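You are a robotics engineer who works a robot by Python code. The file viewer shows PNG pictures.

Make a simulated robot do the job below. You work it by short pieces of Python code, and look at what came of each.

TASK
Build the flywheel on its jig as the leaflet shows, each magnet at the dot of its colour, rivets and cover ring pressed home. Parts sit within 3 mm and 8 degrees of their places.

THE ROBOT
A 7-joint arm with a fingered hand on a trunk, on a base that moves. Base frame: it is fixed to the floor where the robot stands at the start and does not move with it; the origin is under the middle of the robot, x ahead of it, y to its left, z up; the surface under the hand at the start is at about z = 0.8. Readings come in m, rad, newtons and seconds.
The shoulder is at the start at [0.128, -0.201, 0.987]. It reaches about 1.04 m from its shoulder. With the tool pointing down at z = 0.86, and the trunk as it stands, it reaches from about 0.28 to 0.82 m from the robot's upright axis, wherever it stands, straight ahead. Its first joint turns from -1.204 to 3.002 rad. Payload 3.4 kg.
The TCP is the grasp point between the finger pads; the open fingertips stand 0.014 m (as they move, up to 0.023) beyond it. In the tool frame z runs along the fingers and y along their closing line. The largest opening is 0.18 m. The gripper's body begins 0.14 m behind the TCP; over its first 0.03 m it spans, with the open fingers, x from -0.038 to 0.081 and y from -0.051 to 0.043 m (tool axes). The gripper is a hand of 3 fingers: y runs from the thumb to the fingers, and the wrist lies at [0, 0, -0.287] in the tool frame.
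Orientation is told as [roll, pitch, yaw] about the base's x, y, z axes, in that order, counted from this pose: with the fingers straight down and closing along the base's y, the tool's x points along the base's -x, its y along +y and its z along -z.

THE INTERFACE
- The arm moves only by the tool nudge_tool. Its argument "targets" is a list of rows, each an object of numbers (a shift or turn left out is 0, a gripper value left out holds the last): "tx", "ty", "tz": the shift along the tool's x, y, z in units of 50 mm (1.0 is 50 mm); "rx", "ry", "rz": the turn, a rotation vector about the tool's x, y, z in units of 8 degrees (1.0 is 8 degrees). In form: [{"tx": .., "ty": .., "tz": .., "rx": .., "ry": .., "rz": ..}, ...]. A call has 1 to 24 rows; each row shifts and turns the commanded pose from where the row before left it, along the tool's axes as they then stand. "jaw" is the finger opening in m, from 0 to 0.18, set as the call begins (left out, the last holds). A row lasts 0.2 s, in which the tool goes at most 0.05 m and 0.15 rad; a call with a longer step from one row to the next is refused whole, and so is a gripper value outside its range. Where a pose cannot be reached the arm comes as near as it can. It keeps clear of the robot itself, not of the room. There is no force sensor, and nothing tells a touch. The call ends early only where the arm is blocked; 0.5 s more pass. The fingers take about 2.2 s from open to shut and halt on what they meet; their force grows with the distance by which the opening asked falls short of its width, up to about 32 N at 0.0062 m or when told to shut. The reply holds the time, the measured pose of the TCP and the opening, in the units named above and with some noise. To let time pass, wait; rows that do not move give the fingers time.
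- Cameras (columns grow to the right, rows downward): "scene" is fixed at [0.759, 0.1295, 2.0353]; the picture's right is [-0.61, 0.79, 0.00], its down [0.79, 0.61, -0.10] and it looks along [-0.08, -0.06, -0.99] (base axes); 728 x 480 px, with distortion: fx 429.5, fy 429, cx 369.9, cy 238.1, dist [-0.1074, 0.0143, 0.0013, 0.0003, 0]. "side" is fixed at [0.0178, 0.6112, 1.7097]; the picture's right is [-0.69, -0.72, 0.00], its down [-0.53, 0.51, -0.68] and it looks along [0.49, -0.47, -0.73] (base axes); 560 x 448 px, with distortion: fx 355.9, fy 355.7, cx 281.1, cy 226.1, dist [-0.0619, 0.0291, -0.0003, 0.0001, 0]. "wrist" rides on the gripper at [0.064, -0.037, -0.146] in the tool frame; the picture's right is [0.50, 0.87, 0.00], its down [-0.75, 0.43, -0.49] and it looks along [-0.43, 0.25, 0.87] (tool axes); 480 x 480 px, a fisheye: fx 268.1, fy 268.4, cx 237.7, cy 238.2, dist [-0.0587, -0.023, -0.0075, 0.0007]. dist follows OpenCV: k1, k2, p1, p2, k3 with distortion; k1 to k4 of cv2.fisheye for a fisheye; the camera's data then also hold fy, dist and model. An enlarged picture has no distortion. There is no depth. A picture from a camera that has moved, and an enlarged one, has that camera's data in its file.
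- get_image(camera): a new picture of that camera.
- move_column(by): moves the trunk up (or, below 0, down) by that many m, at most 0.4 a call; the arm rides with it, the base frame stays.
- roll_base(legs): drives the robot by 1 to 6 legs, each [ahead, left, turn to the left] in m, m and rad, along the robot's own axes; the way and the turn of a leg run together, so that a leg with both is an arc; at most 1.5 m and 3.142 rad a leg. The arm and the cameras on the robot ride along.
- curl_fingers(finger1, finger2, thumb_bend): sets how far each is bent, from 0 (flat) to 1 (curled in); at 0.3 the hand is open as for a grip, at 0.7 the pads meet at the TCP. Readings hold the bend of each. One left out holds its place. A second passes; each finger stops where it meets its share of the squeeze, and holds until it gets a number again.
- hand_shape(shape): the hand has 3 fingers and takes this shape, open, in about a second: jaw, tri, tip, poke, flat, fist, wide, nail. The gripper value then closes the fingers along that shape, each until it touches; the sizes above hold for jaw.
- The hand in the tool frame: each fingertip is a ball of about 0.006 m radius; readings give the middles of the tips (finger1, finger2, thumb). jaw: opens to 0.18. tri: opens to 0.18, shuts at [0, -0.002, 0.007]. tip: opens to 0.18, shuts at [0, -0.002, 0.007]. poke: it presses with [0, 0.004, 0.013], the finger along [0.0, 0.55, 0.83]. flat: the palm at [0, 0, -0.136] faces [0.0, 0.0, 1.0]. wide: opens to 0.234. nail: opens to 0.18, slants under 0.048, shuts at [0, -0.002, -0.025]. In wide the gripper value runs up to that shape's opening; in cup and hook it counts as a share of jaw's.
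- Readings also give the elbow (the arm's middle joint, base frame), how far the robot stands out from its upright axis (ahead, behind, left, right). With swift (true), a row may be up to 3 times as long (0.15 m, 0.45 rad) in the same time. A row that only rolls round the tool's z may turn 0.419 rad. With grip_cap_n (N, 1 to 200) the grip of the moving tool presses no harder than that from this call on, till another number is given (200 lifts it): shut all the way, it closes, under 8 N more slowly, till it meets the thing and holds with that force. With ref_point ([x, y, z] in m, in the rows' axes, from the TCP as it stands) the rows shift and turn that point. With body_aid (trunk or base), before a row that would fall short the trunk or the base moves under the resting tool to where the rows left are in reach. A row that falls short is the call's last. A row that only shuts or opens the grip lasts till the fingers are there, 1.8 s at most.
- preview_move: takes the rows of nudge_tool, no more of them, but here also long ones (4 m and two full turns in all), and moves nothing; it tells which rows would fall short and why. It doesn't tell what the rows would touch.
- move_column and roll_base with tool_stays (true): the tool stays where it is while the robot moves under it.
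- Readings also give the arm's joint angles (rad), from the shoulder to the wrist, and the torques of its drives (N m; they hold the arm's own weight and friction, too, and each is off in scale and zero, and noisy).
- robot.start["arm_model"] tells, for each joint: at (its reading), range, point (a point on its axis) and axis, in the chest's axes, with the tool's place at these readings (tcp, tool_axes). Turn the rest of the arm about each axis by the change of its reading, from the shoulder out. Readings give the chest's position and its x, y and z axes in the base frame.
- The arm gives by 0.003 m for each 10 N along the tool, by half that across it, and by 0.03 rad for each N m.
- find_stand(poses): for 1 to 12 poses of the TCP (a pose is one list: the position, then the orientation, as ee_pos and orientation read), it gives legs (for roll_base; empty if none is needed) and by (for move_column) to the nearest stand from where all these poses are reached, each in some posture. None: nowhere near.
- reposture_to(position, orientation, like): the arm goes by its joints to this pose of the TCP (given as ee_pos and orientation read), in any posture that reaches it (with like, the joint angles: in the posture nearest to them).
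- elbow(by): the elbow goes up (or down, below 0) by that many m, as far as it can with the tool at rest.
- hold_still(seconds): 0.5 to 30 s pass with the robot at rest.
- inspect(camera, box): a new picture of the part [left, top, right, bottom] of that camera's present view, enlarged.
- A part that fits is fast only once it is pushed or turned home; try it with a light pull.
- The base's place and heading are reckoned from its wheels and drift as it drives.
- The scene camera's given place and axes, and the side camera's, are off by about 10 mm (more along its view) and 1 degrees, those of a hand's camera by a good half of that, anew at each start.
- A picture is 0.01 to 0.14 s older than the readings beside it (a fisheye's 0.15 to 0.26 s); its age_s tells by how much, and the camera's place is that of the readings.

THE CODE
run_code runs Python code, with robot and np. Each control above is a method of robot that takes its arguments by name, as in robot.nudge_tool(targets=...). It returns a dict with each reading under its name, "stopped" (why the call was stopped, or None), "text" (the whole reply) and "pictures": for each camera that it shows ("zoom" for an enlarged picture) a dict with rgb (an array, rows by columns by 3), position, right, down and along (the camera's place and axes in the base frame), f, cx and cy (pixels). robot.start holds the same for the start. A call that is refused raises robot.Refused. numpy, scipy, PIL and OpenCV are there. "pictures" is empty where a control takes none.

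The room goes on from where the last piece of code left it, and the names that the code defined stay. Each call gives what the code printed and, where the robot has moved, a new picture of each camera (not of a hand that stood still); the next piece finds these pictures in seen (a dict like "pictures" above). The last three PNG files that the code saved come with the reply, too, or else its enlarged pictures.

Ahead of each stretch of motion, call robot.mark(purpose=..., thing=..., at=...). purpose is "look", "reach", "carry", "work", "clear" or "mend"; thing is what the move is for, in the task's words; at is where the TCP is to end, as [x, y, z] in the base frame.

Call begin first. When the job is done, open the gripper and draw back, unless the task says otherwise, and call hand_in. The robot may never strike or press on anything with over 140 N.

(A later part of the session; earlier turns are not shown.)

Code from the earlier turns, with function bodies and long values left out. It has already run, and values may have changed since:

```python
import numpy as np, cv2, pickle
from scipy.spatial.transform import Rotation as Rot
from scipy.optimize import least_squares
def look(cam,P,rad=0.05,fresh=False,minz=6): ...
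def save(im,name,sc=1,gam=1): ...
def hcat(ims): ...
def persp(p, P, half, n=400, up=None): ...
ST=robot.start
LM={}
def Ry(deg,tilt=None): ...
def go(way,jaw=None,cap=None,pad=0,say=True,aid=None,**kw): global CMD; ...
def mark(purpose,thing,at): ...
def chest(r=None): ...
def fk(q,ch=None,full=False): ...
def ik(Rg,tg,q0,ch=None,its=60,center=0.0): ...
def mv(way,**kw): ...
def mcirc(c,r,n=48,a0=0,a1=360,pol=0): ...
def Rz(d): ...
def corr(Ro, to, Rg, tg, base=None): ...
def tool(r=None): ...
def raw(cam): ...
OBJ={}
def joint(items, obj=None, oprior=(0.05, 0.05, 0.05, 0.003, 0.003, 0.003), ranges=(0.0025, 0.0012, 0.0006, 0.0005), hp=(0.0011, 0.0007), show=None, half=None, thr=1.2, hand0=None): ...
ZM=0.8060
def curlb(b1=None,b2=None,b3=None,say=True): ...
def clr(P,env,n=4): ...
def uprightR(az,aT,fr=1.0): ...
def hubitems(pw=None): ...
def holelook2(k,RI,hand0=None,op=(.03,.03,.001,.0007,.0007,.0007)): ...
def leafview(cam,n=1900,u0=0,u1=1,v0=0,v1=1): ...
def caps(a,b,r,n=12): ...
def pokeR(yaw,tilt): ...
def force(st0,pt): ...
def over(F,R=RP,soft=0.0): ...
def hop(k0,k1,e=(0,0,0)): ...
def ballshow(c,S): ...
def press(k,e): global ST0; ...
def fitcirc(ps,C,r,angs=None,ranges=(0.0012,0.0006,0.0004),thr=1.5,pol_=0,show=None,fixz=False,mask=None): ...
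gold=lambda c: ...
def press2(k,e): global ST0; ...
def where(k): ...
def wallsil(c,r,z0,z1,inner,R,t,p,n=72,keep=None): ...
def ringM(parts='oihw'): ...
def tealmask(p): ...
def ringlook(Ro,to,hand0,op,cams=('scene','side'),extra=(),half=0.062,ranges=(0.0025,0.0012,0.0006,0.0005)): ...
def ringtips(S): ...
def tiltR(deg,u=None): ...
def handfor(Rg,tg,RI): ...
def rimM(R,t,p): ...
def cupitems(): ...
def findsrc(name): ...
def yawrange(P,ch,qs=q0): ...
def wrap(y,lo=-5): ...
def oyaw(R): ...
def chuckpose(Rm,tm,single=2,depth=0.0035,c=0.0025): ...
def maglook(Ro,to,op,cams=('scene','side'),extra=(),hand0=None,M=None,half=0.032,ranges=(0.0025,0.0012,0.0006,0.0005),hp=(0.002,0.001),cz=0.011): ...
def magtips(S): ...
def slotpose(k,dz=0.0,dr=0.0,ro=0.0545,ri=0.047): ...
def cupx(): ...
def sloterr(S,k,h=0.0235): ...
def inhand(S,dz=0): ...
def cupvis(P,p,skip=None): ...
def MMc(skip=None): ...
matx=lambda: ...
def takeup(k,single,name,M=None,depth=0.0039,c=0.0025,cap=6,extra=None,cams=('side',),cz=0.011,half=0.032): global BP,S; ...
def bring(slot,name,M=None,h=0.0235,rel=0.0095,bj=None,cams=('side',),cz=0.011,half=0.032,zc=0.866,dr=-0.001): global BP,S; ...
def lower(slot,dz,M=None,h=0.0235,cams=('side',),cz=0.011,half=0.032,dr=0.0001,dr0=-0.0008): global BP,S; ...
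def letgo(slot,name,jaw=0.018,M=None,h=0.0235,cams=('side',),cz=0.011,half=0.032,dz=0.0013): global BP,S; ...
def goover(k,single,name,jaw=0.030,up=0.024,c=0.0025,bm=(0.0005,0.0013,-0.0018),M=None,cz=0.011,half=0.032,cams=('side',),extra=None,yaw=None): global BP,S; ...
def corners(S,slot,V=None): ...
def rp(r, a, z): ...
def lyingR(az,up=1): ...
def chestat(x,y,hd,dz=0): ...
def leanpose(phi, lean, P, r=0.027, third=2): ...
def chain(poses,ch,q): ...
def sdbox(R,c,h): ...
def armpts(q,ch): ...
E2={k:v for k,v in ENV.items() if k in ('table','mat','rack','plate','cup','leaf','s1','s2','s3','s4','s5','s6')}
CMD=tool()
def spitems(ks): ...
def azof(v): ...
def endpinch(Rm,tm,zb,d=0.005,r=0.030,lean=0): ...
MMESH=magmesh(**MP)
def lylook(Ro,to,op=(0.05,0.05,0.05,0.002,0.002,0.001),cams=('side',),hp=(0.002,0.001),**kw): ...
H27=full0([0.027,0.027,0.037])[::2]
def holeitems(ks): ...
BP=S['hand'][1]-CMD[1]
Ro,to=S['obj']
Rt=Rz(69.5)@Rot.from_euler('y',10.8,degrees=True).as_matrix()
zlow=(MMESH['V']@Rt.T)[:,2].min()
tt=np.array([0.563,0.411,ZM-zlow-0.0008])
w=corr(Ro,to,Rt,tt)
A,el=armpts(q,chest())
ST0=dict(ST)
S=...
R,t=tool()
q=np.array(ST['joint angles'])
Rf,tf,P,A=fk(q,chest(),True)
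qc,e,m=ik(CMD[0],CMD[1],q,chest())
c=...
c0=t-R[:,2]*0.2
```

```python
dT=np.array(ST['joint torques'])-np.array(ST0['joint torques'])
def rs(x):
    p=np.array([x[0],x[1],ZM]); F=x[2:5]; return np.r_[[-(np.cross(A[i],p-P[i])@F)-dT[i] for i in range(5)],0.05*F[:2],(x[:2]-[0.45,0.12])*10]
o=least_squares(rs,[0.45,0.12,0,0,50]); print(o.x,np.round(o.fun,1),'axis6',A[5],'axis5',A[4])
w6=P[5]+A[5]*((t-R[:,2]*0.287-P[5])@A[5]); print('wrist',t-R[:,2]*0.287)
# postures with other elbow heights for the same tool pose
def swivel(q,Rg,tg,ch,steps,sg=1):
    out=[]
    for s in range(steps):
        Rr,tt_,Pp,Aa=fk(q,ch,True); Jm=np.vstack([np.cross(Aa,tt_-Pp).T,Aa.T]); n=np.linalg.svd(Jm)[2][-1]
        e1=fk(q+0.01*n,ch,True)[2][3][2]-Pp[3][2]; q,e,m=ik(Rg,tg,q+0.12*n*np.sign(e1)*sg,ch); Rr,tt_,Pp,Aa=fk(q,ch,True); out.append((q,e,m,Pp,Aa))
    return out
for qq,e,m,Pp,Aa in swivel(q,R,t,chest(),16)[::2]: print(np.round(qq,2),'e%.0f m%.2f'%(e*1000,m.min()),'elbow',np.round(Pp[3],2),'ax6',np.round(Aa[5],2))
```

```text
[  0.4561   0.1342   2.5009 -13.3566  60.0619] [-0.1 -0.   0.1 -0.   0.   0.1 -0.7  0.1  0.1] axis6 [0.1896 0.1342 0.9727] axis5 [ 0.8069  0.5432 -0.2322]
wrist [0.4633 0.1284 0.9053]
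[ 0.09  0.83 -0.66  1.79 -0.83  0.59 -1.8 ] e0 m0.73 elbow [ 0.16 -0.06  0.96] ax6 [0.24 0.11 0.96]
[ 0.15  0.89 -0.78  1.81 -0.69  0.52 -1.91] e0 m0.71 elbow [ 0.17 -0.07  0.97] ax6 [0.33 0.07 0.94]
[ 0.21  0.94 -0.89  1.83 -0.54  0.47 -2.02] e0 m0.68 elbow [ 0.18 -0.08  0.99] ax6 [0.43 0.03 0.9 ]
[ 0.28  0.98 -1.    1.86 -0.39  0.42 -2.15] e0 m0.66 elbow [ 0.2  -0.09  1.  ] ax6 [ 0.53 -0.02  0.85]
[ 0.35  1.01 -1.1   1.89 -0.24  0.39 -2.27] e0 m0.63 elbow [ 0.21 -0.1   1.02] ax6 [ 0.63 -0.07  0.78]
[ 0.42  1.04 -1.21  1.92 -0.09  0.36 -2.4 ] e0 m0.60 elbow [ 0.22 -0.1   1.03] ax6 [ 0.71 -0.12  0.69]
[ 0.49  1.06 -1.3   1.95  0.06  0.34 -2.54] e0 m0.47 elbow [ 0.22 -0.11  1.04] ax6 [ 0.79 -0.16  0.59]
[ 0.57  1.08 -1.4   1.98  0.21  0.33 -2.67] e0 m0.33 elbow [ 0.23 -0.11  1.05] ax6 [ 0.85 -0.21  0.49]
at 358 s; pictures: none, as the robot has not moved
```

```python
RI=S['RI']; BP=np.array([0.0019,0.0051,-0.0008])
def bracket(q,ch):
    Rf,tf,P,A=fk(q,ch,True); w=tf-Rf[:,2]*0.287; a=A[5]; u=np.cross(a,[1,0,0]); u/=np.linalg.norm(u); v=np.cross(a,u); th=np.linspace(0,2*np.pi,24)[:,None]
    return np.vstack([w+a*s+0.042*(np.cos(th)*u+np.sin(th)*v) for s in (-0.093,0.05)])
print('model of present contact',bracket(np.array(ST['joint angles']),chest())[:,2].min()-ZM)
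Rt=Rz(69.5)@Rot.from_euler('y',14.6,degrees=True).as_matrix(); zlow=(MMESH['V']@Rt.T)[:,2].min()
R,t=handfor(Rt,np.array([0.563,0.411,ZM-zlow+0.004]),RI)
q,e,m=ik(R,t-BP,np.array(ST['joint angles']),chest()); print('new',bracket(q,chest())[:,2].min()-ZM,np.degrees(np.arccos(-R[2,2])))
mark('mend','white magnet',t)
mv([(t+[0,0,0.002],R,0.3),(t,R,0.1)],pad=3,rnd=0.001)
print(ST['joint torques'],bracket(np.array(ST['joint angles']),chest())[:,2].min()-ZM)
S=lylook(*inhand(S),op=(0.05,0.05,0.05,0.003,0.003,0.003),cams=('scene','side'),hp=(0.003,0.002),ranges=(0.003,0.002,0.0012,0.0006))
print('lowest',(MMESH['V']@S['obj'][0].T+S['obj'][1])[:,2].min()-ZM,ST['elbow'])
```

```text
model of present contact 0.001820200754307888
new 0.01282969264038758 75.00439878864015
t=359.5 pos [0.5576 0.3966 0.8465] yaw 161.00 | err mm [1.  0.3 1.2] mrad [ 3.5 -2.3 -2.5] w 0.0401 stop None
   q [0.08, 0.864, -0.658, 1.859, -0.988, 0.524, -1.634] tips [[23.2, 12.8, 8.5], [-24.6, 12.5, 10.1], [-0.1, -37.7, 8.4]] bend [0.61, 0.6, 0.57]
[8.37, 10.19, 6.23, 6.95, 0.58, 0.3, 0.05] 0.016778079841569093
[(197, 0.04), (161, 0.14), (168, 0.12)] [ 0.  -0.2  0.1  0.9  6.  -0.9] sd [5.67 4.78 4.69 0.1  0.09 0.21]
thing [0.5627 0.4116 0.8346] yaw 68.00 tilt(x,y) 4.59 13.48 | hand [0.558  0.4015 0.8453] 161.00 bias [ 0.0014  0.0052 -0.    ] in tool [0.0005 0.0075 0.0134]
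magnet x [ 0.365  0.898 -0.248] z [0.08  0.235 0.969] in tool z [ 0.026 -1.    -0.006] y [-0.999 -0.026  0.018]
['end r 51.5 gap -3.1 h -4.7 | z 31.3', 'end r 52.9 gap -1.7 h -5.6 | z 29.5']
lowest 0.00466942389627778 [0.17, -0.0669, 0.9639]
at 360 s; pictures: scene, wrist, side, a.png
```

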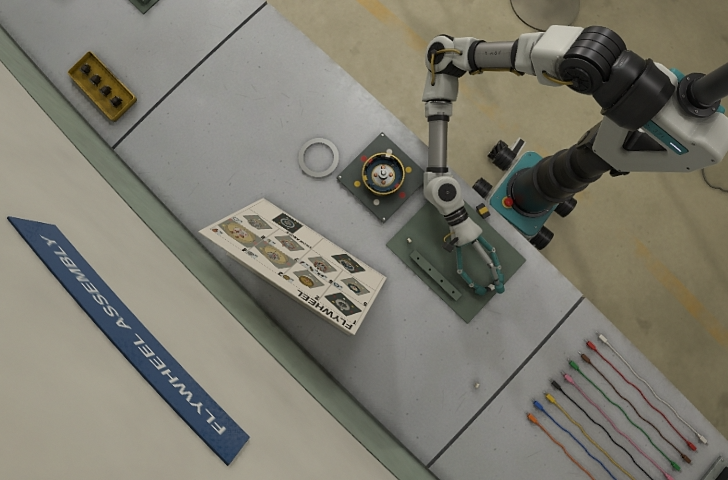

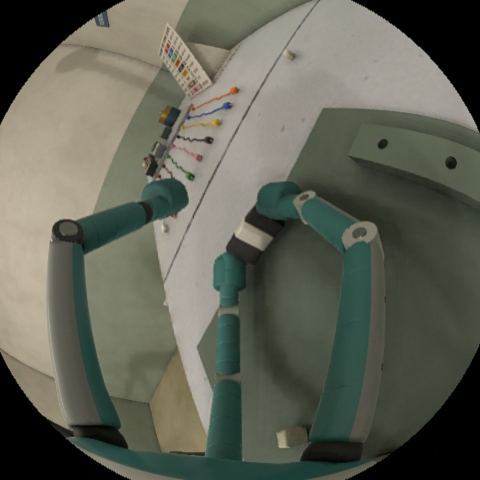

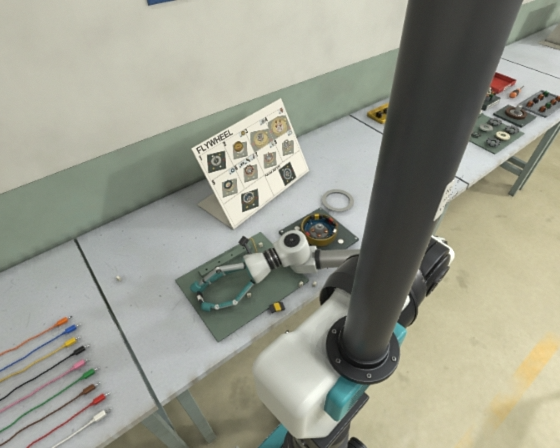

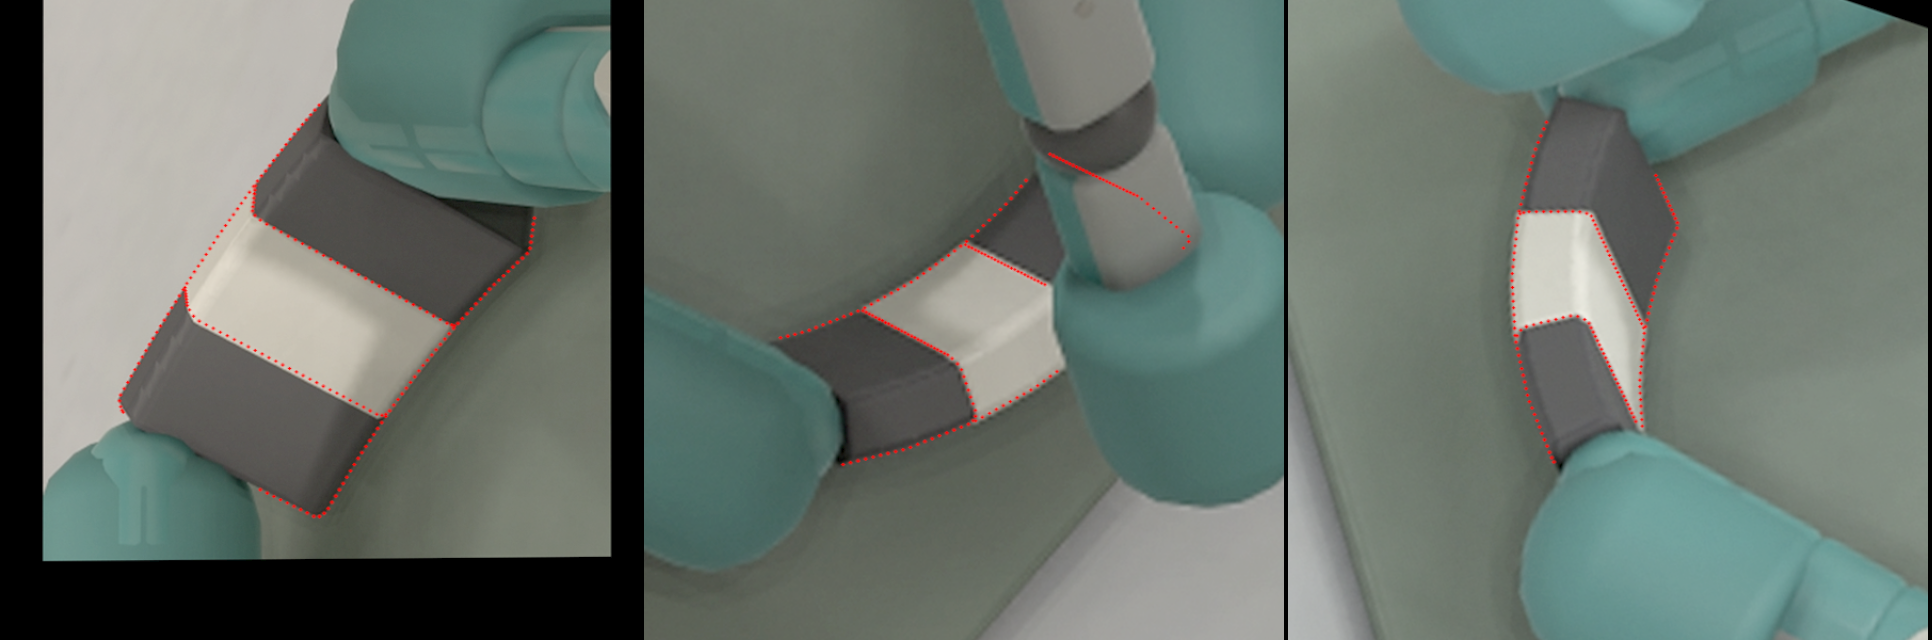

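```python
BP=S['hand'][1]-CMD[1]; Ro,to=S['obj']; e=Ro[:,0]*[1,1,0]; e/=np.linalg.norm(e)
p1=CMD[1]+[0,0,-0.0047-0.0014]; p2=p1-0.0042*e
mark('carry','white magnet',p2+BP)
go([(p1,CMD[0],0.08),(p2,CMD[0],0.06)],pad=3,rnd=0.0005)
print(ST['joint torques'],bracket(np.array(ST['joint angles']),chest())[:,2].min()-ZM)
Ri=Rz(68)@Rot.from_euler('y',6,degrees=True).as_matrix()
S=lylook(Ri,to-0.0048*e+[0,0,-0.0045],op=(0.1,0.1,0.1,0.003,0.003,0.003),cams=('scene','side'),hp=(0.003,0.002),ranges=(0.003,0.002,0.0012,0.0006))
print('lowest',(MMESH['V']@S['obj'][0].T+S['obj'][1])[:,2].min()-ZM,ST['elbow'])
```

```text
t=361.0 pos [0.5553 0.3927 0.8411] yaw 161.00 | err mm [0.3 0.3 1.9] mrad [ 3.5 -2.3 -2.5] w 0.0398 stop None
   q [0.063, 0.855, -0.646, 1.845, -0.976, 0.536, -1.662] tips [[23.2, 12.8, 8.5], [-25.1, 12.4, 9.9], [-0.1, -37.7, 8.4]] bend [0.61, 0.6, 0.57]
[7.98, 9.73, 6.23, 6.95, 0.36, 0.25, 0.05] 0.009773081255366578
[(195, 0.06), (148, 0.14), (158, 0.17)] [ 0.2 -0.1 -0.6  0.7  8.7 -3.4] sd [5.59 4.57 4.74 0.1  0.1  0.25]
thing [0.5611 0.4072 0.8297] yaw 68.91 tilt(x,y) 1.72 4.17 | hand [0.5563 0.4011 0.837 ] 160.95 bias [ 0.0013  0.0087 -0.0021] in tool [0.002  0.0053 0.0091]
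magnet x [ 0.359  0.93  -0.079] z [0.03  0.073 0.997] in tool z [ 0.037 -0.984 -0.177] y [-0.999 -0.038 -0.001]
['end r 53.5 gap -5.6 h -6.5 | z 23.0', 'end r 56.7 gap -1.1 h -8.2 | z 21.4']
lowest -0.0004422784759974263 [0.1609, -0.0669, 0.9621]
at 361 s; pictures: scene, wrist, side, a.png
```

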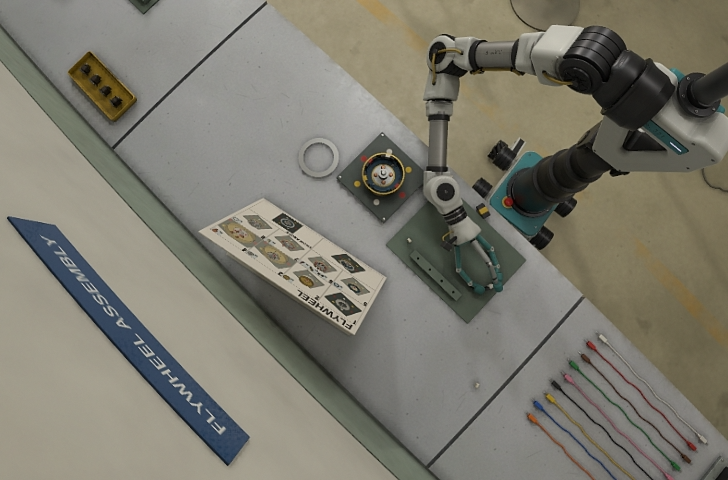

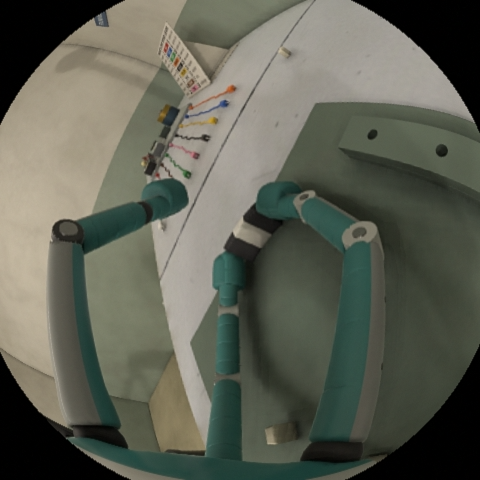

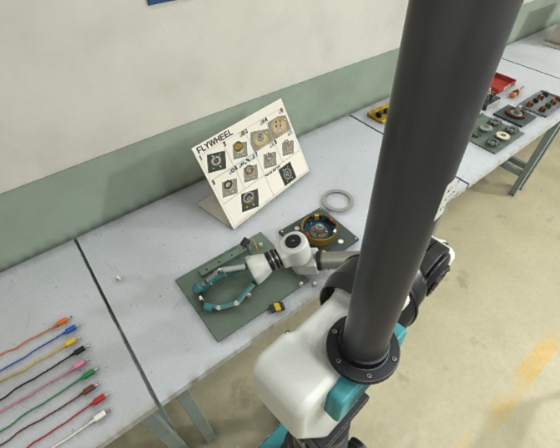

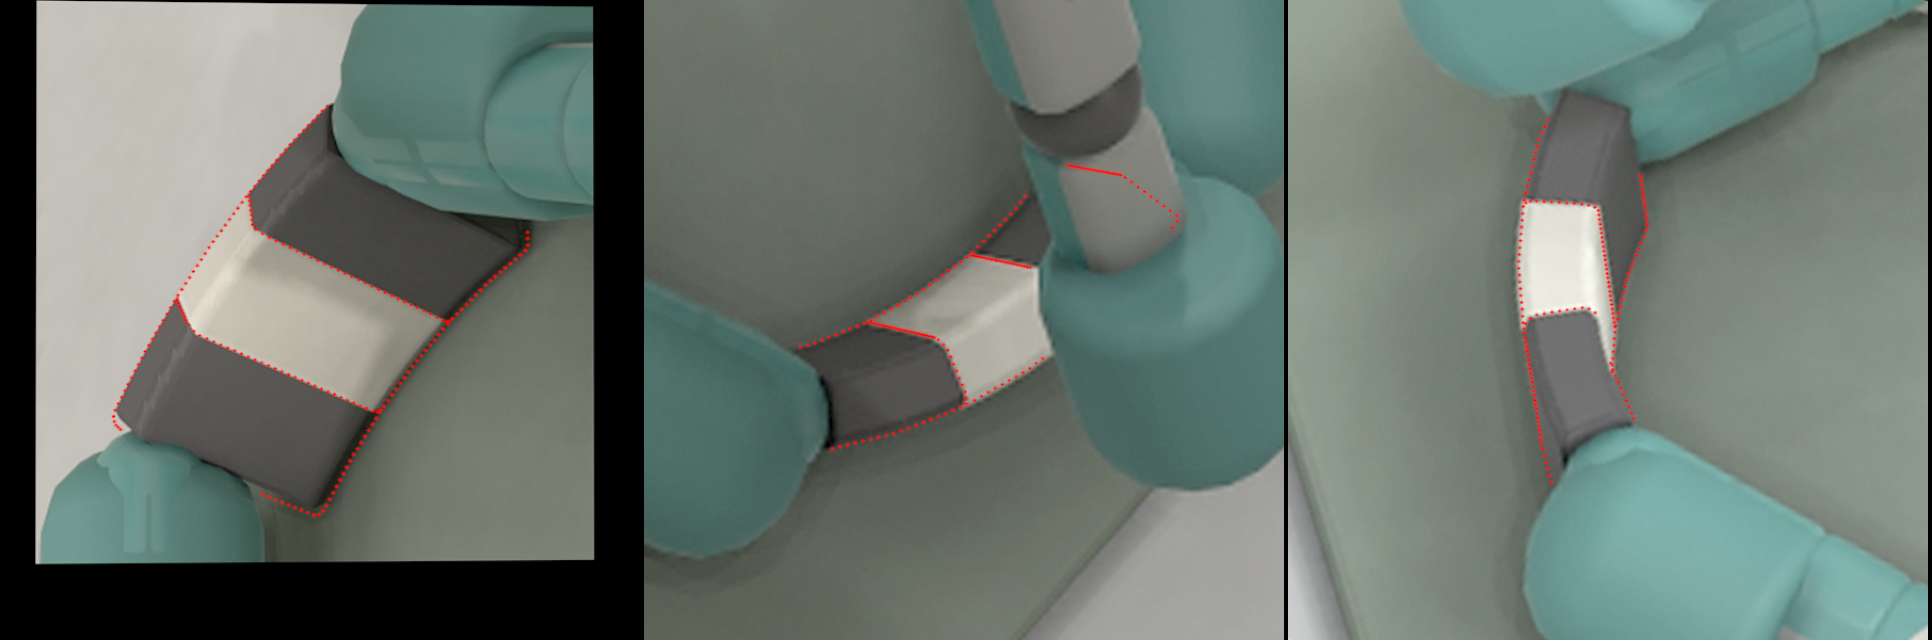

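```python
mark('clear','white magnet',CMD[1]+[0,0,0.03])
curlb(0.57,0.565)
Pn=CMD[1]+CMD[0]@np.array([0,0.0135,0.007])
R2,t2=leanpose(70.5,70,Pn+[0,0,0.028])
go([(CMD[1]+[0,0,0.012],CMD[0],0.3),(t2,R2,0.6)],pad=2,rnd=0.005)
BP=np.array([0.0014,0.0052,0.0])
S=lylook(Rz(69),np.array([0.5605,0.4055,0.830]),op=(0.02,0.02,0.1,0.003,0.003,0.0005),cams=('scene','side'),hp=(0.003,0.002),ranges=(0.003,0.002,0.0012,0.0006))
```

```text
t=362.0 pos [0.5552 0.3928 0.8408] yaw 161.00 | err mm [0.2 0.4 1.6] mrad [ 3.5 -2.3 -2.5] w 0.0498 stop None
   q [0.063, 0.855, -0.646, 1.845, -0.977, 0.536, -1.662] tips [[32.2, 18.6, 7.4], [-33.3, 18.0, 7.6], [-0.1, -37.7, 8.4]] bend [0.56, 0.56, 0.57]
t=363.3 pos [0.5561 0.3936 0.8683] yaw 160.56 | err mm [0.1 0.1 0.9] mrad [ 5.3 -0.8  1.7] w 0.0497 stop None
   q [0.239, 0.986, -0.785, 1.93, -1.063, 0.48, -1.396] tips [[32.2, 18.6, 7.4], [-32.7, 19.4, 8.5], [-0.1, -37.7, 8.4]] bend [0.56, 0.56, 0.57]
[(254, 0.1), (205, 0.1), (221, 0.11)] [ 1.2 -0.5  0.9  1.7  5.3 -1.1] sd [4.89 4.84 3.93 0.1  0.09 0.22]
thing [0.5606 0.4057 0.8296] yaw 68.38 tilt(x,y) 0.17 0.39 | hand [0.5572 0.3975 0.8665] 160.49 bias [ 0.0012  0.0041 -0.0009] in tool [0.0005 0.0318 0.0206]
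magnet x [ 0.368  0.93  -0.007] z [0.003 0.007 1.   ] in tool z [-0.001 -0.945 -0.327] y [-0.999 -0.012  0.036]
['end r 52.8 gap 6.2 h 16.8 | z 46.2', 'end r 51.6 gap 7.6 h 15.8 | z 45.1']
at 363 s; pictures: scene, wrist, side, a.png
```

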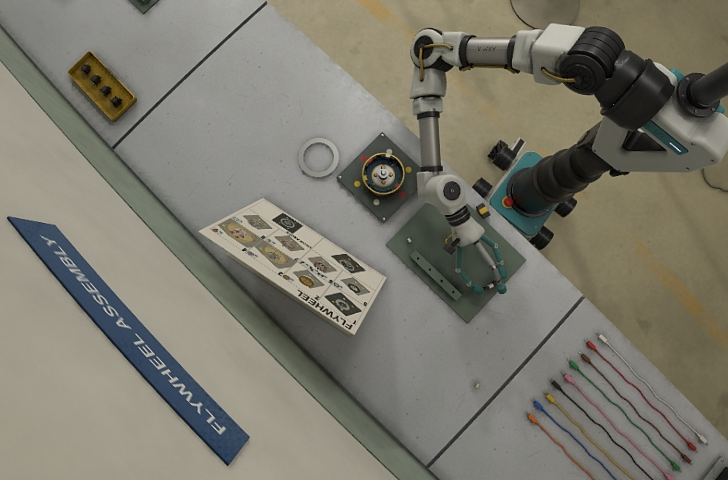

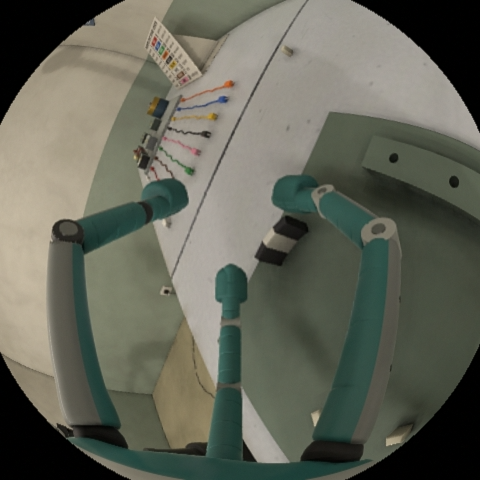

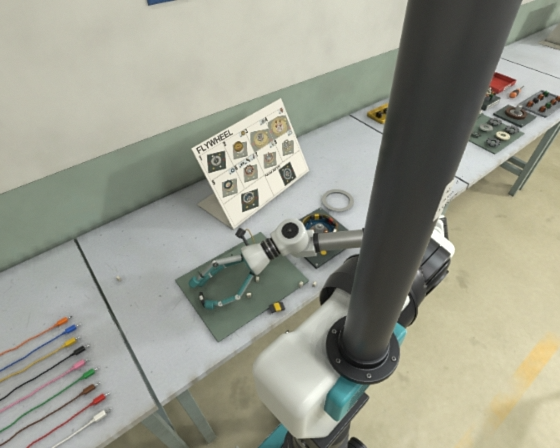

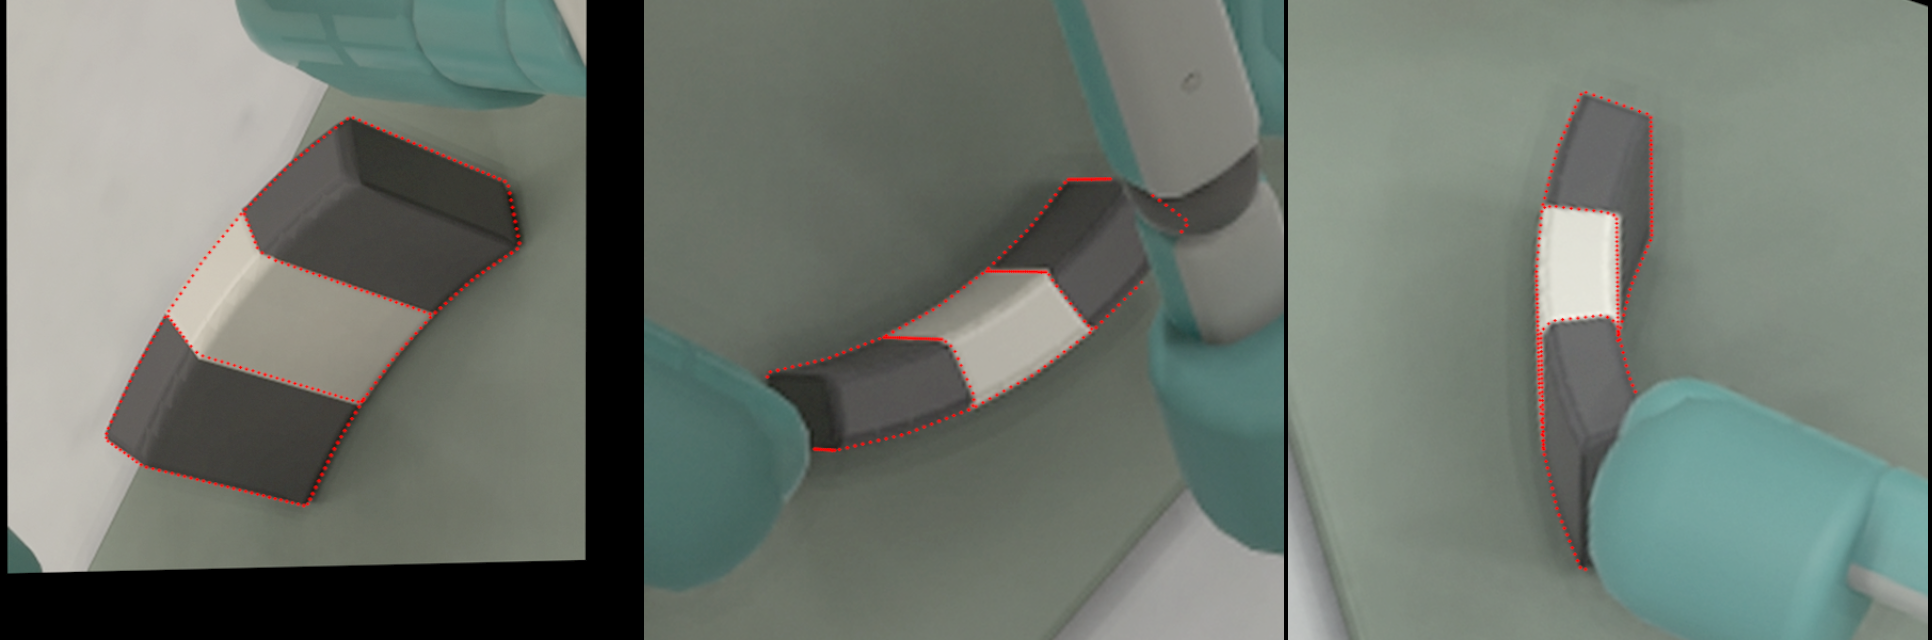

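```python
OBJ['mW2']=(Rz(oyaw(S['obj'][0])),S['obj'][1]*[1,1,0]+[0,0,0.8298])
def standover(k,single,name,lean0,phi):
    global BP,S
    Rg,tg,y=chuckpose(*OBJ[k],single=single); BP=np.array([0.0005,0.003,-0.001]); t0=CMD[1].copy(); tc=tg+[0,0,0.025]-BP; y0=wrap(phi-270); way=[]
    e=np.array([np.cos(np.radians(phi)),np.sin(np.radians(phi)),0])
    for f in (0.25,0.5,0.75,1.0):
        R=Rot.from_rotvec(np.cross([0,0,1.],-e)*np.radians(lean0*(1-f))).as_matrix()@Ry(y0+(y-y0)*f**1.3)
        way.append((t0+(tc-t0)*f+[0,0,0.008*np.sin(np.pi*f)],R))
    mark('reach',name,tg); go(way,jaw=0.030,pad=3,w=0.14)
    S=maglook(*OBJ[k],(0.003,0.003,0.03,0.001,0.001,0.0003),cams=('side',),extra=(),hp=(0.002,0.003),ranges=(0.004,0.0025,0.0012,0.0006)); magtips(S); print(ST['elbow'],ST['shape'])
standover('mW2',0,'white magnet',70,70.5)
```

```text
t=366.7 pos [0.5619 0.405  0.8604] yaw 98.55 | err mm [ 0.6 -0.1  1.1] mrad [ 1.6 -3.8  2.9] w 0.0298 stop None
   q [1.211, 0.468, -1.257, 1.758, -1.913, 1.749, 1.056] tips [[18.2, 11.0, 6.8], [-18.6, 11.0, 7.3], [0.3, -20.6, 6.5]] bend [0.63, 0.63, 0.64]
[(223, 0.08), (261, 0.08)] [ 0.5 -0.1 -0.6  0.9  3.8 -1.3] sd [2.59 2.68 3.14 0.24 0.11 0.29]
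thing [0.5603 0.4057 0.8298] yaw 68.70 tilt(x,y) 0.00 0.02 | hand [0.5629 0.4087 0.8587] 98.50 bias [ 0.0016  0.0037 -0.0006] in tool [0.0026 0.0031 0.0289]
['r 33.3 tan -0.9 h 22.0', 'r 67.5 tan 17.4 h 21.6', 'r 67.3 tan -19.4 h 22.5']
[0.4674, 0.0687, 1.0972] jaw
at 367 s; pictures: scene, wrist, side, a.png
```

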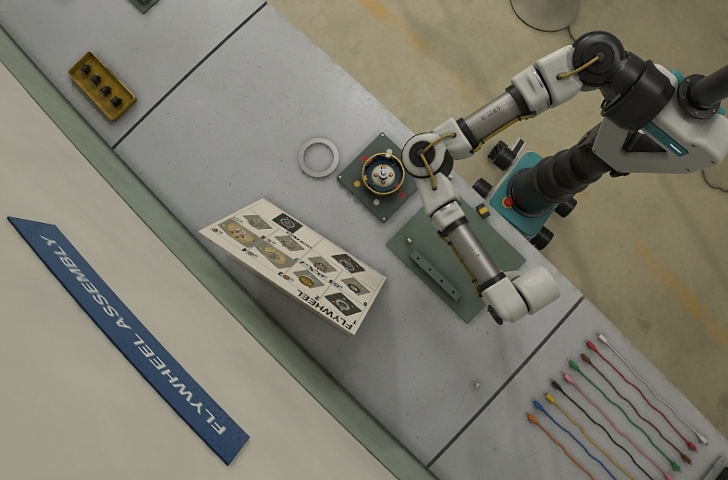

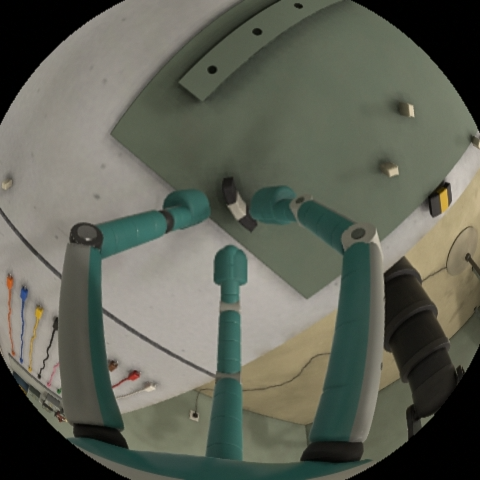

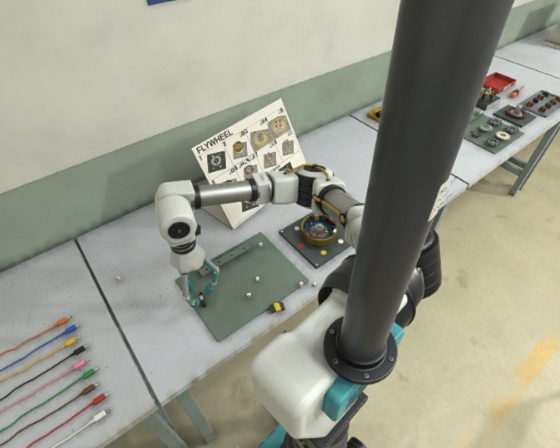

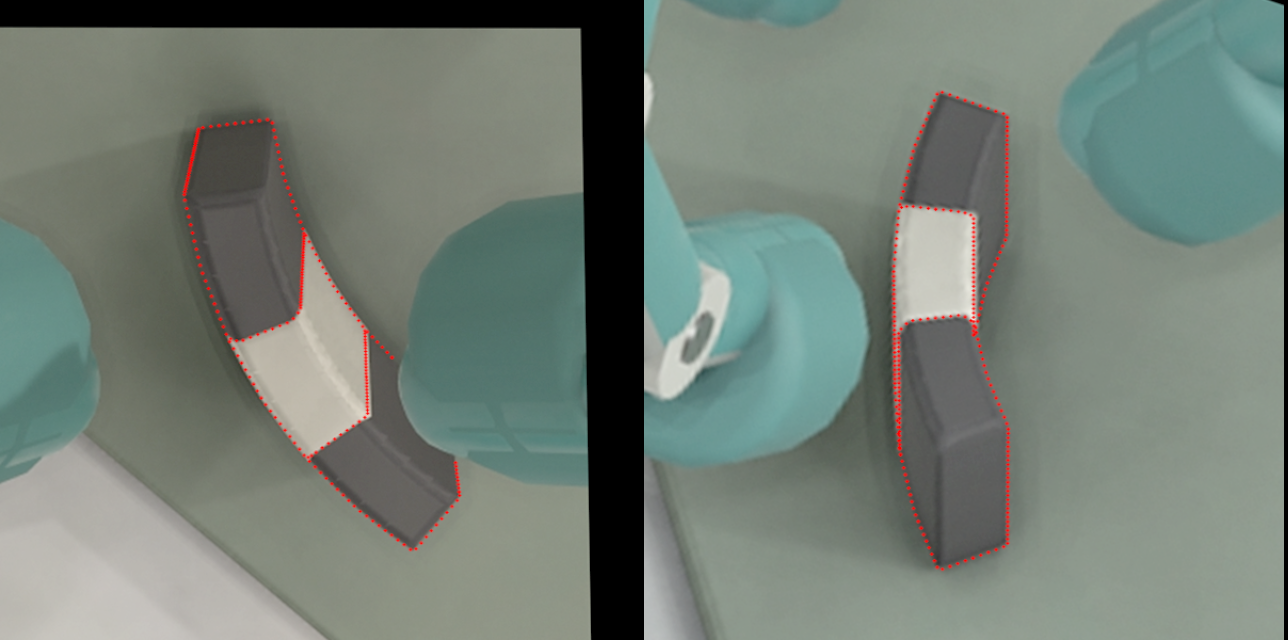

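```python
takeup('mW2',0,'white magnet',extra=(),depth=0.0037,c=0.0018)
```

```text
arrival error [ 0.6  0.8 -0.6]
t=369.6 pos [0.5609 0.4046 0.834 ] yaw 98.55 | err mm [1.3 0.8 0.3] mrad [ 1.6 -3.8 -2.6] w 0.0059 stop None
   q [1.178, 0.473, -1.278, 1.749, -1.948, 1.712, 1.044] tips [[9.9, 5.8, 6.5], [-5.5, 2.4, 5.2], [0.7, -7.4, 6.6]] bend [0.68, 0.7, 0.69]
[(111, 0.04), (100, 0.07)] [-0.3  0.1  0.9  1.7  3.  -0.4] sd [5.41 5.57 2.7  0.34 0.16 0.53]
thing [0.5582 0.4039 0.8299] yaw 68.14 tilt(x,y) -1.69 -3.44 | hand [0.5621 0.4072 0.8333] 98.58 bias [ 0.0025  0.0035 -0.0004] in tool [0.0027 0.0043 0.0034]
['r 43.7 tan -2.4 h -2.6', 'r 58.7 tan 2.5 h -2.3', 'r 58.9 tan -9.1 h -3.7']
at 370 s; pictures: scene, wrist, side, a.png
```

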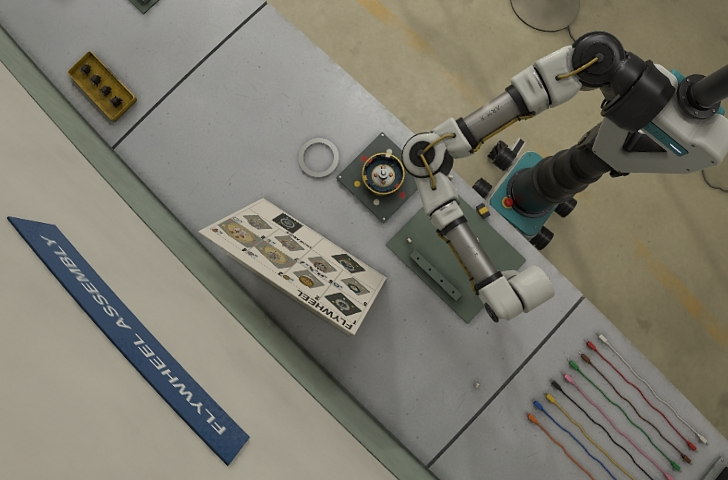

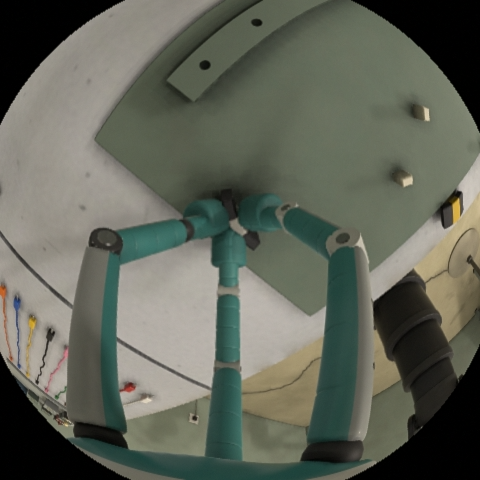

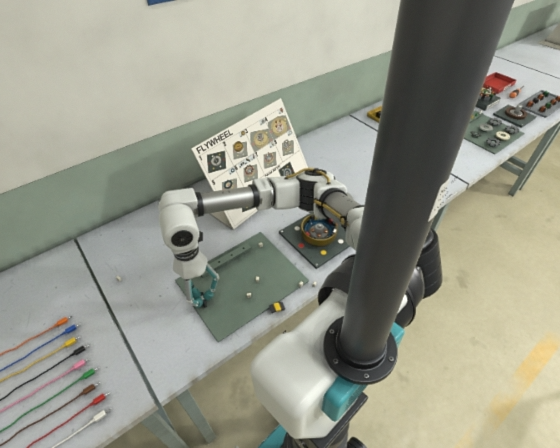

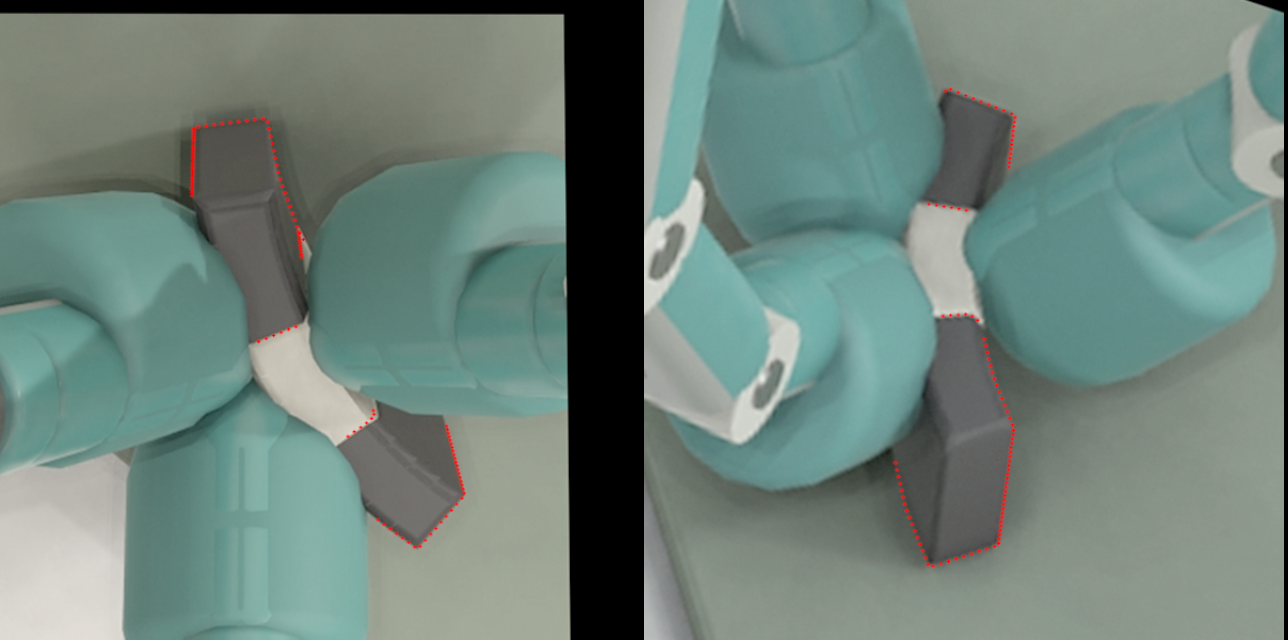

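```python
def maglook_loose(*a,**k): return maglook(*a,**dict(k,hp=(0.003,0.003)))
def bring(slot,name,M=None,h=0.024,rel=0.0095,bj=None,cams=('side',),cz=0.011,half=0.032,zc=0.866,dr=-0.001,up=0.004):
    global BP,S
    BP=S['hand'][1]-CMD[1]; RI=S['RI']; t0=CMD[1]+BP
    Rs,ts=slotpose(slot,dz=h+up,dr=dr); Rh,th=handfor(Rs,ts,RI)
    mark('carry',name,handfor(*slotpose(slot,dz=rel),RI)[1])
    u=(th-t0)*[1,1,0]; u/=np.linalg.norm(u); zt=zc+h+0.003
    bj=BJ if bj is None else np.array(bj)
    way=[(t0+[0,0,0.012]-BP,CMD[0],0.25),(np.r_[(t0+0.02*u)[:2],zt]-BP,CMD[0]),(np.r_[(th-0.02*u)[:2],zt+0.002]-bj,Rh),(th-bj,Rh,0.4)]
    go(way,pad=3,rnd=0.02); BP=bj
    raw('wrist'); S0=joint(cupx(),None,hp=(0.002,0.003),ranges=(0.005,0.003,0.0012,0.0006)); BP=S0['hand'][1]-CMD[1]
    S=maglook(*inhand(S),(0.05,0.05,0.05,0.002,0.002,0.001),cams=cams,extra=cupx,M=M or MMc(slot),cz=cz,half=half,ranges=(0.003,0.002,0.001,0.0005),hand0=S0['hand'][1])
    magtips(S); sloterr(S,slot,h)
BJ=np.array([0.001,0.002,-0.0015])
bring('W1','white magnet',up=0.005)
```

```text
t=373.5 pos [ 0.55   -0.0054  0.8848] yaw 54.61 | err mm [-0.3 -0.4 -0.8] mrad [-2.6 -2.   2. ] w 0.0058 stop None
   q [1.131, 1.328, -1.131, 1.726, -1.695, 1.62, 0.993] tips [[10.5, 5.9, 6.9], [-5.1, 3.1, 7.2], [0.7, -7.4, 6.6]] bend [0.67, 0.7, 0.69]
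[(104, 0.02), (96, 0.08), (52, 0.07), (30, 0.07), (30, 0.08), (26, 0.09)] [-0.2  0.7 -1.2  0.1  1.9 -0.1] sd [5.95 4.41 2.3  0.1  0.1  0.13]
thing [ 0.5447 -0.0041  0.8819] yaw 29.88 tilt(x,y) -0.88 0.98 | hand [ 0.5507 -0.0038  0.8843] 54.54 bias [ 0.0004  0.0012 -0.0014] in tool [0.0036 0.0045 0.0028]
['r 43.7 tan -1.6 h -3.7', 'r 59.0 tan 2.4 h -5.0', 'r 58.8 tan -9.5 h -4.6']
slot W1 top (rad,tan,z) [-2.67 -0.76 29.87] bottom [-2.5  -1.28  5.87] rot (about rad,tan,z) [-1.27 -0.34  5.82]
at 374 s; pictures: scene, wrist, side, a.png
```

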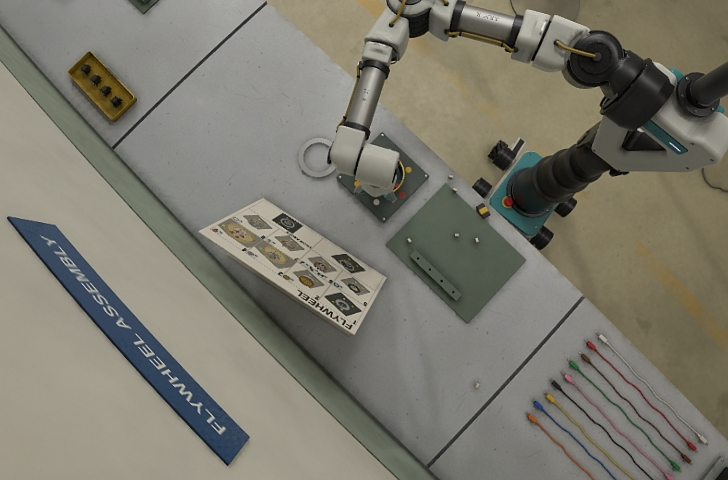

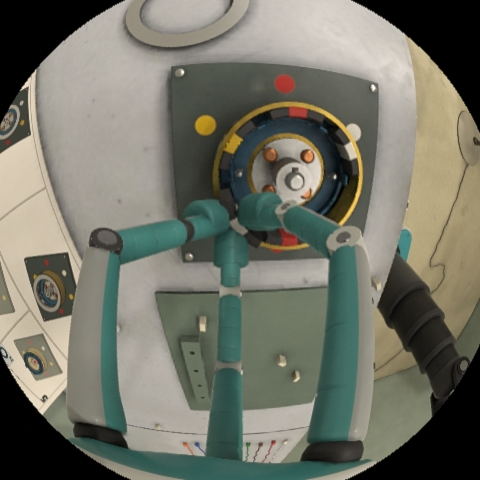

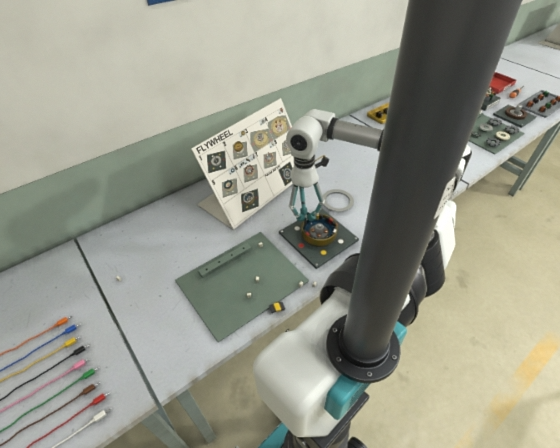

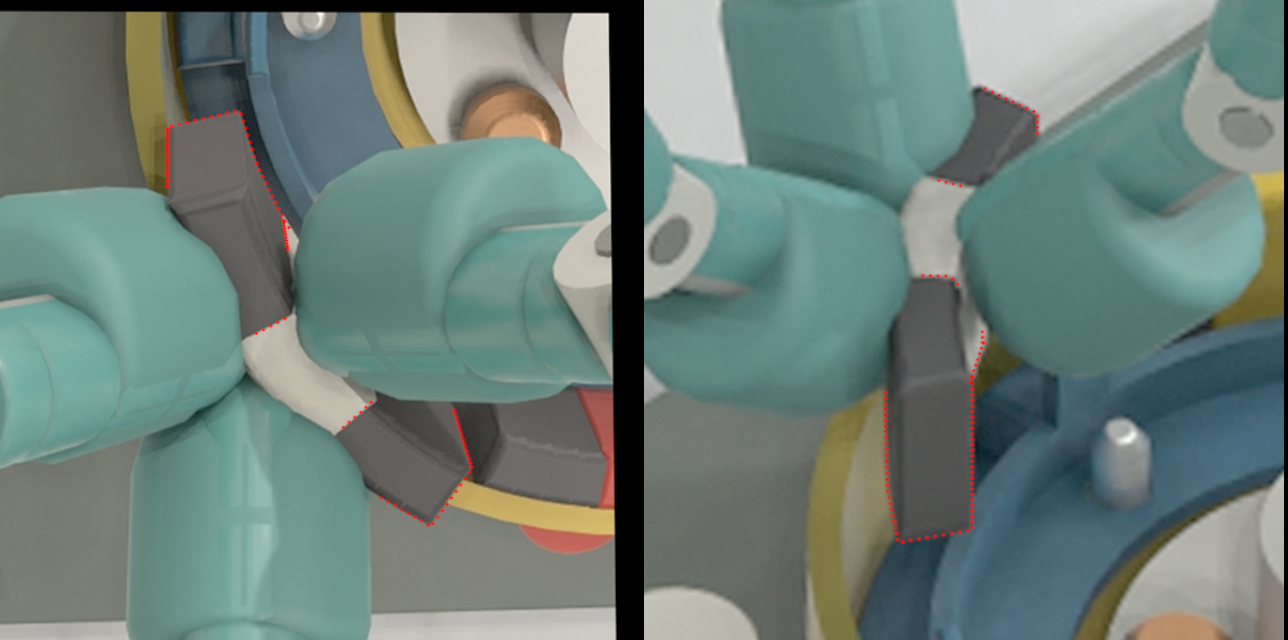

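```python
lower('W1',0.0106,h=0.024)
```

```text
[(102, 0.07), (108, 0.13), (55, 0.07), (30, 0.06), (30, 0.08), (27, 0.08)] [-1.   1.5 -1.6  0.8  2.1 -0.1] sd [6.36 4.99 2.87 0.1  0.1  0.13]
thing [ 0.5472 -0.0024  0.8632] yaw 24.03 tilt(x,y) 0.42 0.18 | hand [ 0.5531 -0.0028  0.8655] 48.78 bias [ 0.0006  0.001  -0.0008] in tool [0.0035 0.0045 0.0028]
['r 43.6 tan -1.6 h -3.7', 'r 58.9 tan 2.4 h -4.8', 'r 59.5 tan -8.3 h -5.0']
slot W1 top (rad,tan,z) [ 0.29 -0.19 11.16] bottom [  0.1   -0.19 -12.84] rot (about rad,tan,z) [ 0.01  0.46 -0.03]
at 376 s; pictures: scene, wrist, side, a.png
```

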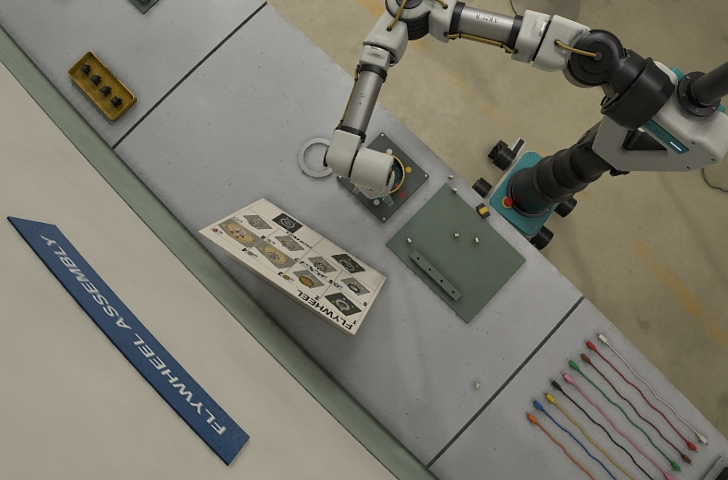

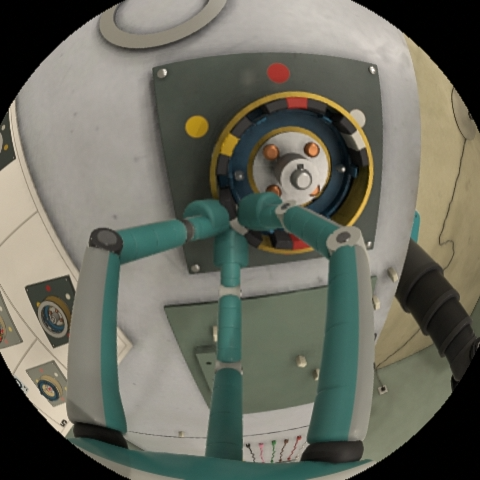

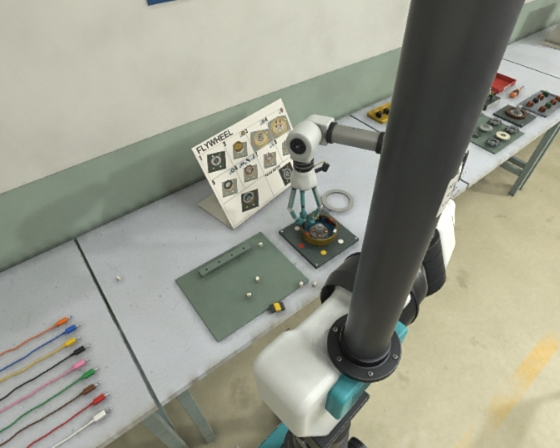

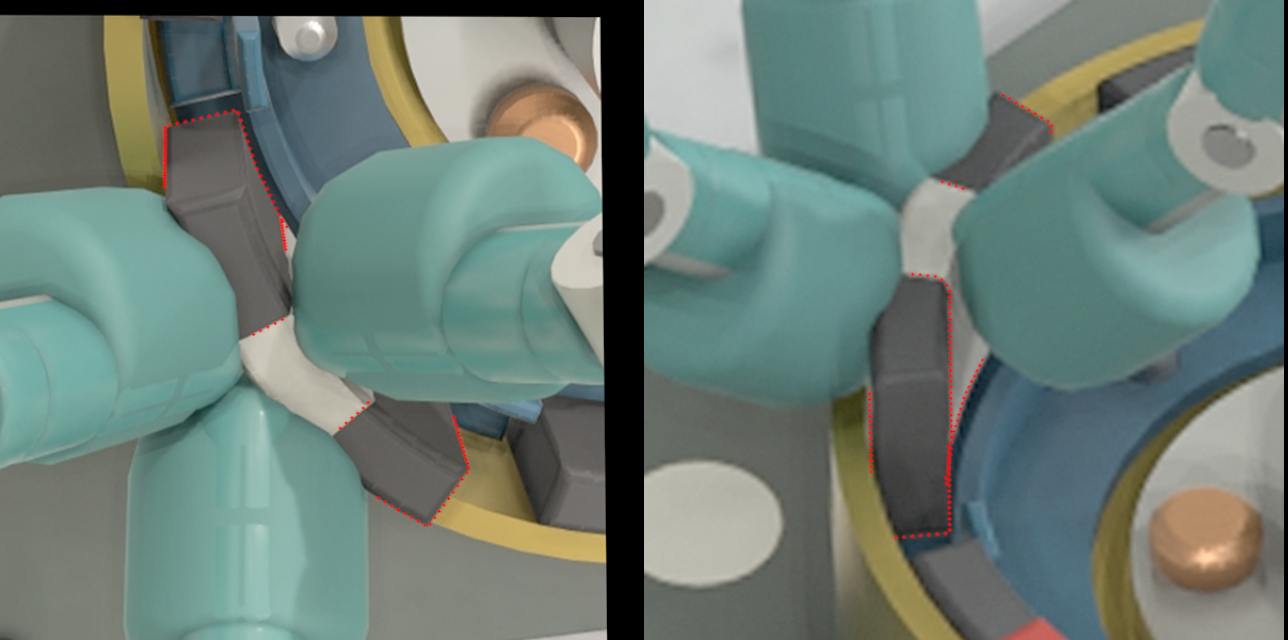

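```python
letgo('W1','white magnet',jaw=0.022,dz=0.0016,h=0.024)
```

```text
t=377.3 pos [ 0.5509 -0.0035  0.8664] yaw 48.85 | err mm [-1.6  0.3  0.1] mrad [1.7 1.9 2.2] w 0.0202 stop None
   q [1.124, 1.312, -1.175, 1.681, -1.679, 1.576, 1.068] tips [[14.5, 8.1, 9.0], [-14.5, 9.5, 7.8], [-0.5, -17.9, 8.2]] bend [0.65, 0.65, 0.65]
[(193, 0.06), (150, 0.09), (65, 0.09), (30, 0.07), (30, 0.09), (25, 0.1)] [-1.2  1.2 -1.5  0.9  2.  -0.2] sd [7.84 4.34 2.74 0.07 0.09 0.14]
thing [ 0.5467 -0.0011  0.8572] yaw 23.25 tilt(x,y) -3.29 9.83 | hand [ 0.553  -0.0025  0.8653] 48.78 bias [ 0.0005  0.0013 -0.001 ] in tool [0.0028 0.0052 0.0085]
['r 39.0 tan -2.4 h -0.3', 'r 65.4 tan 11.1 h 2.4', 'r 66.4 tan -18.9 h -4.5']
slot W1 top (rad,tan,z) [0.31 1.21 5.2 ] bottom [ -0.11  -3.11 -18.4 ] rot (about rad,tan,z) [-10.38   0.93  -0.81]
at 377 s; pictures: scene, wrist, side, a.png
```

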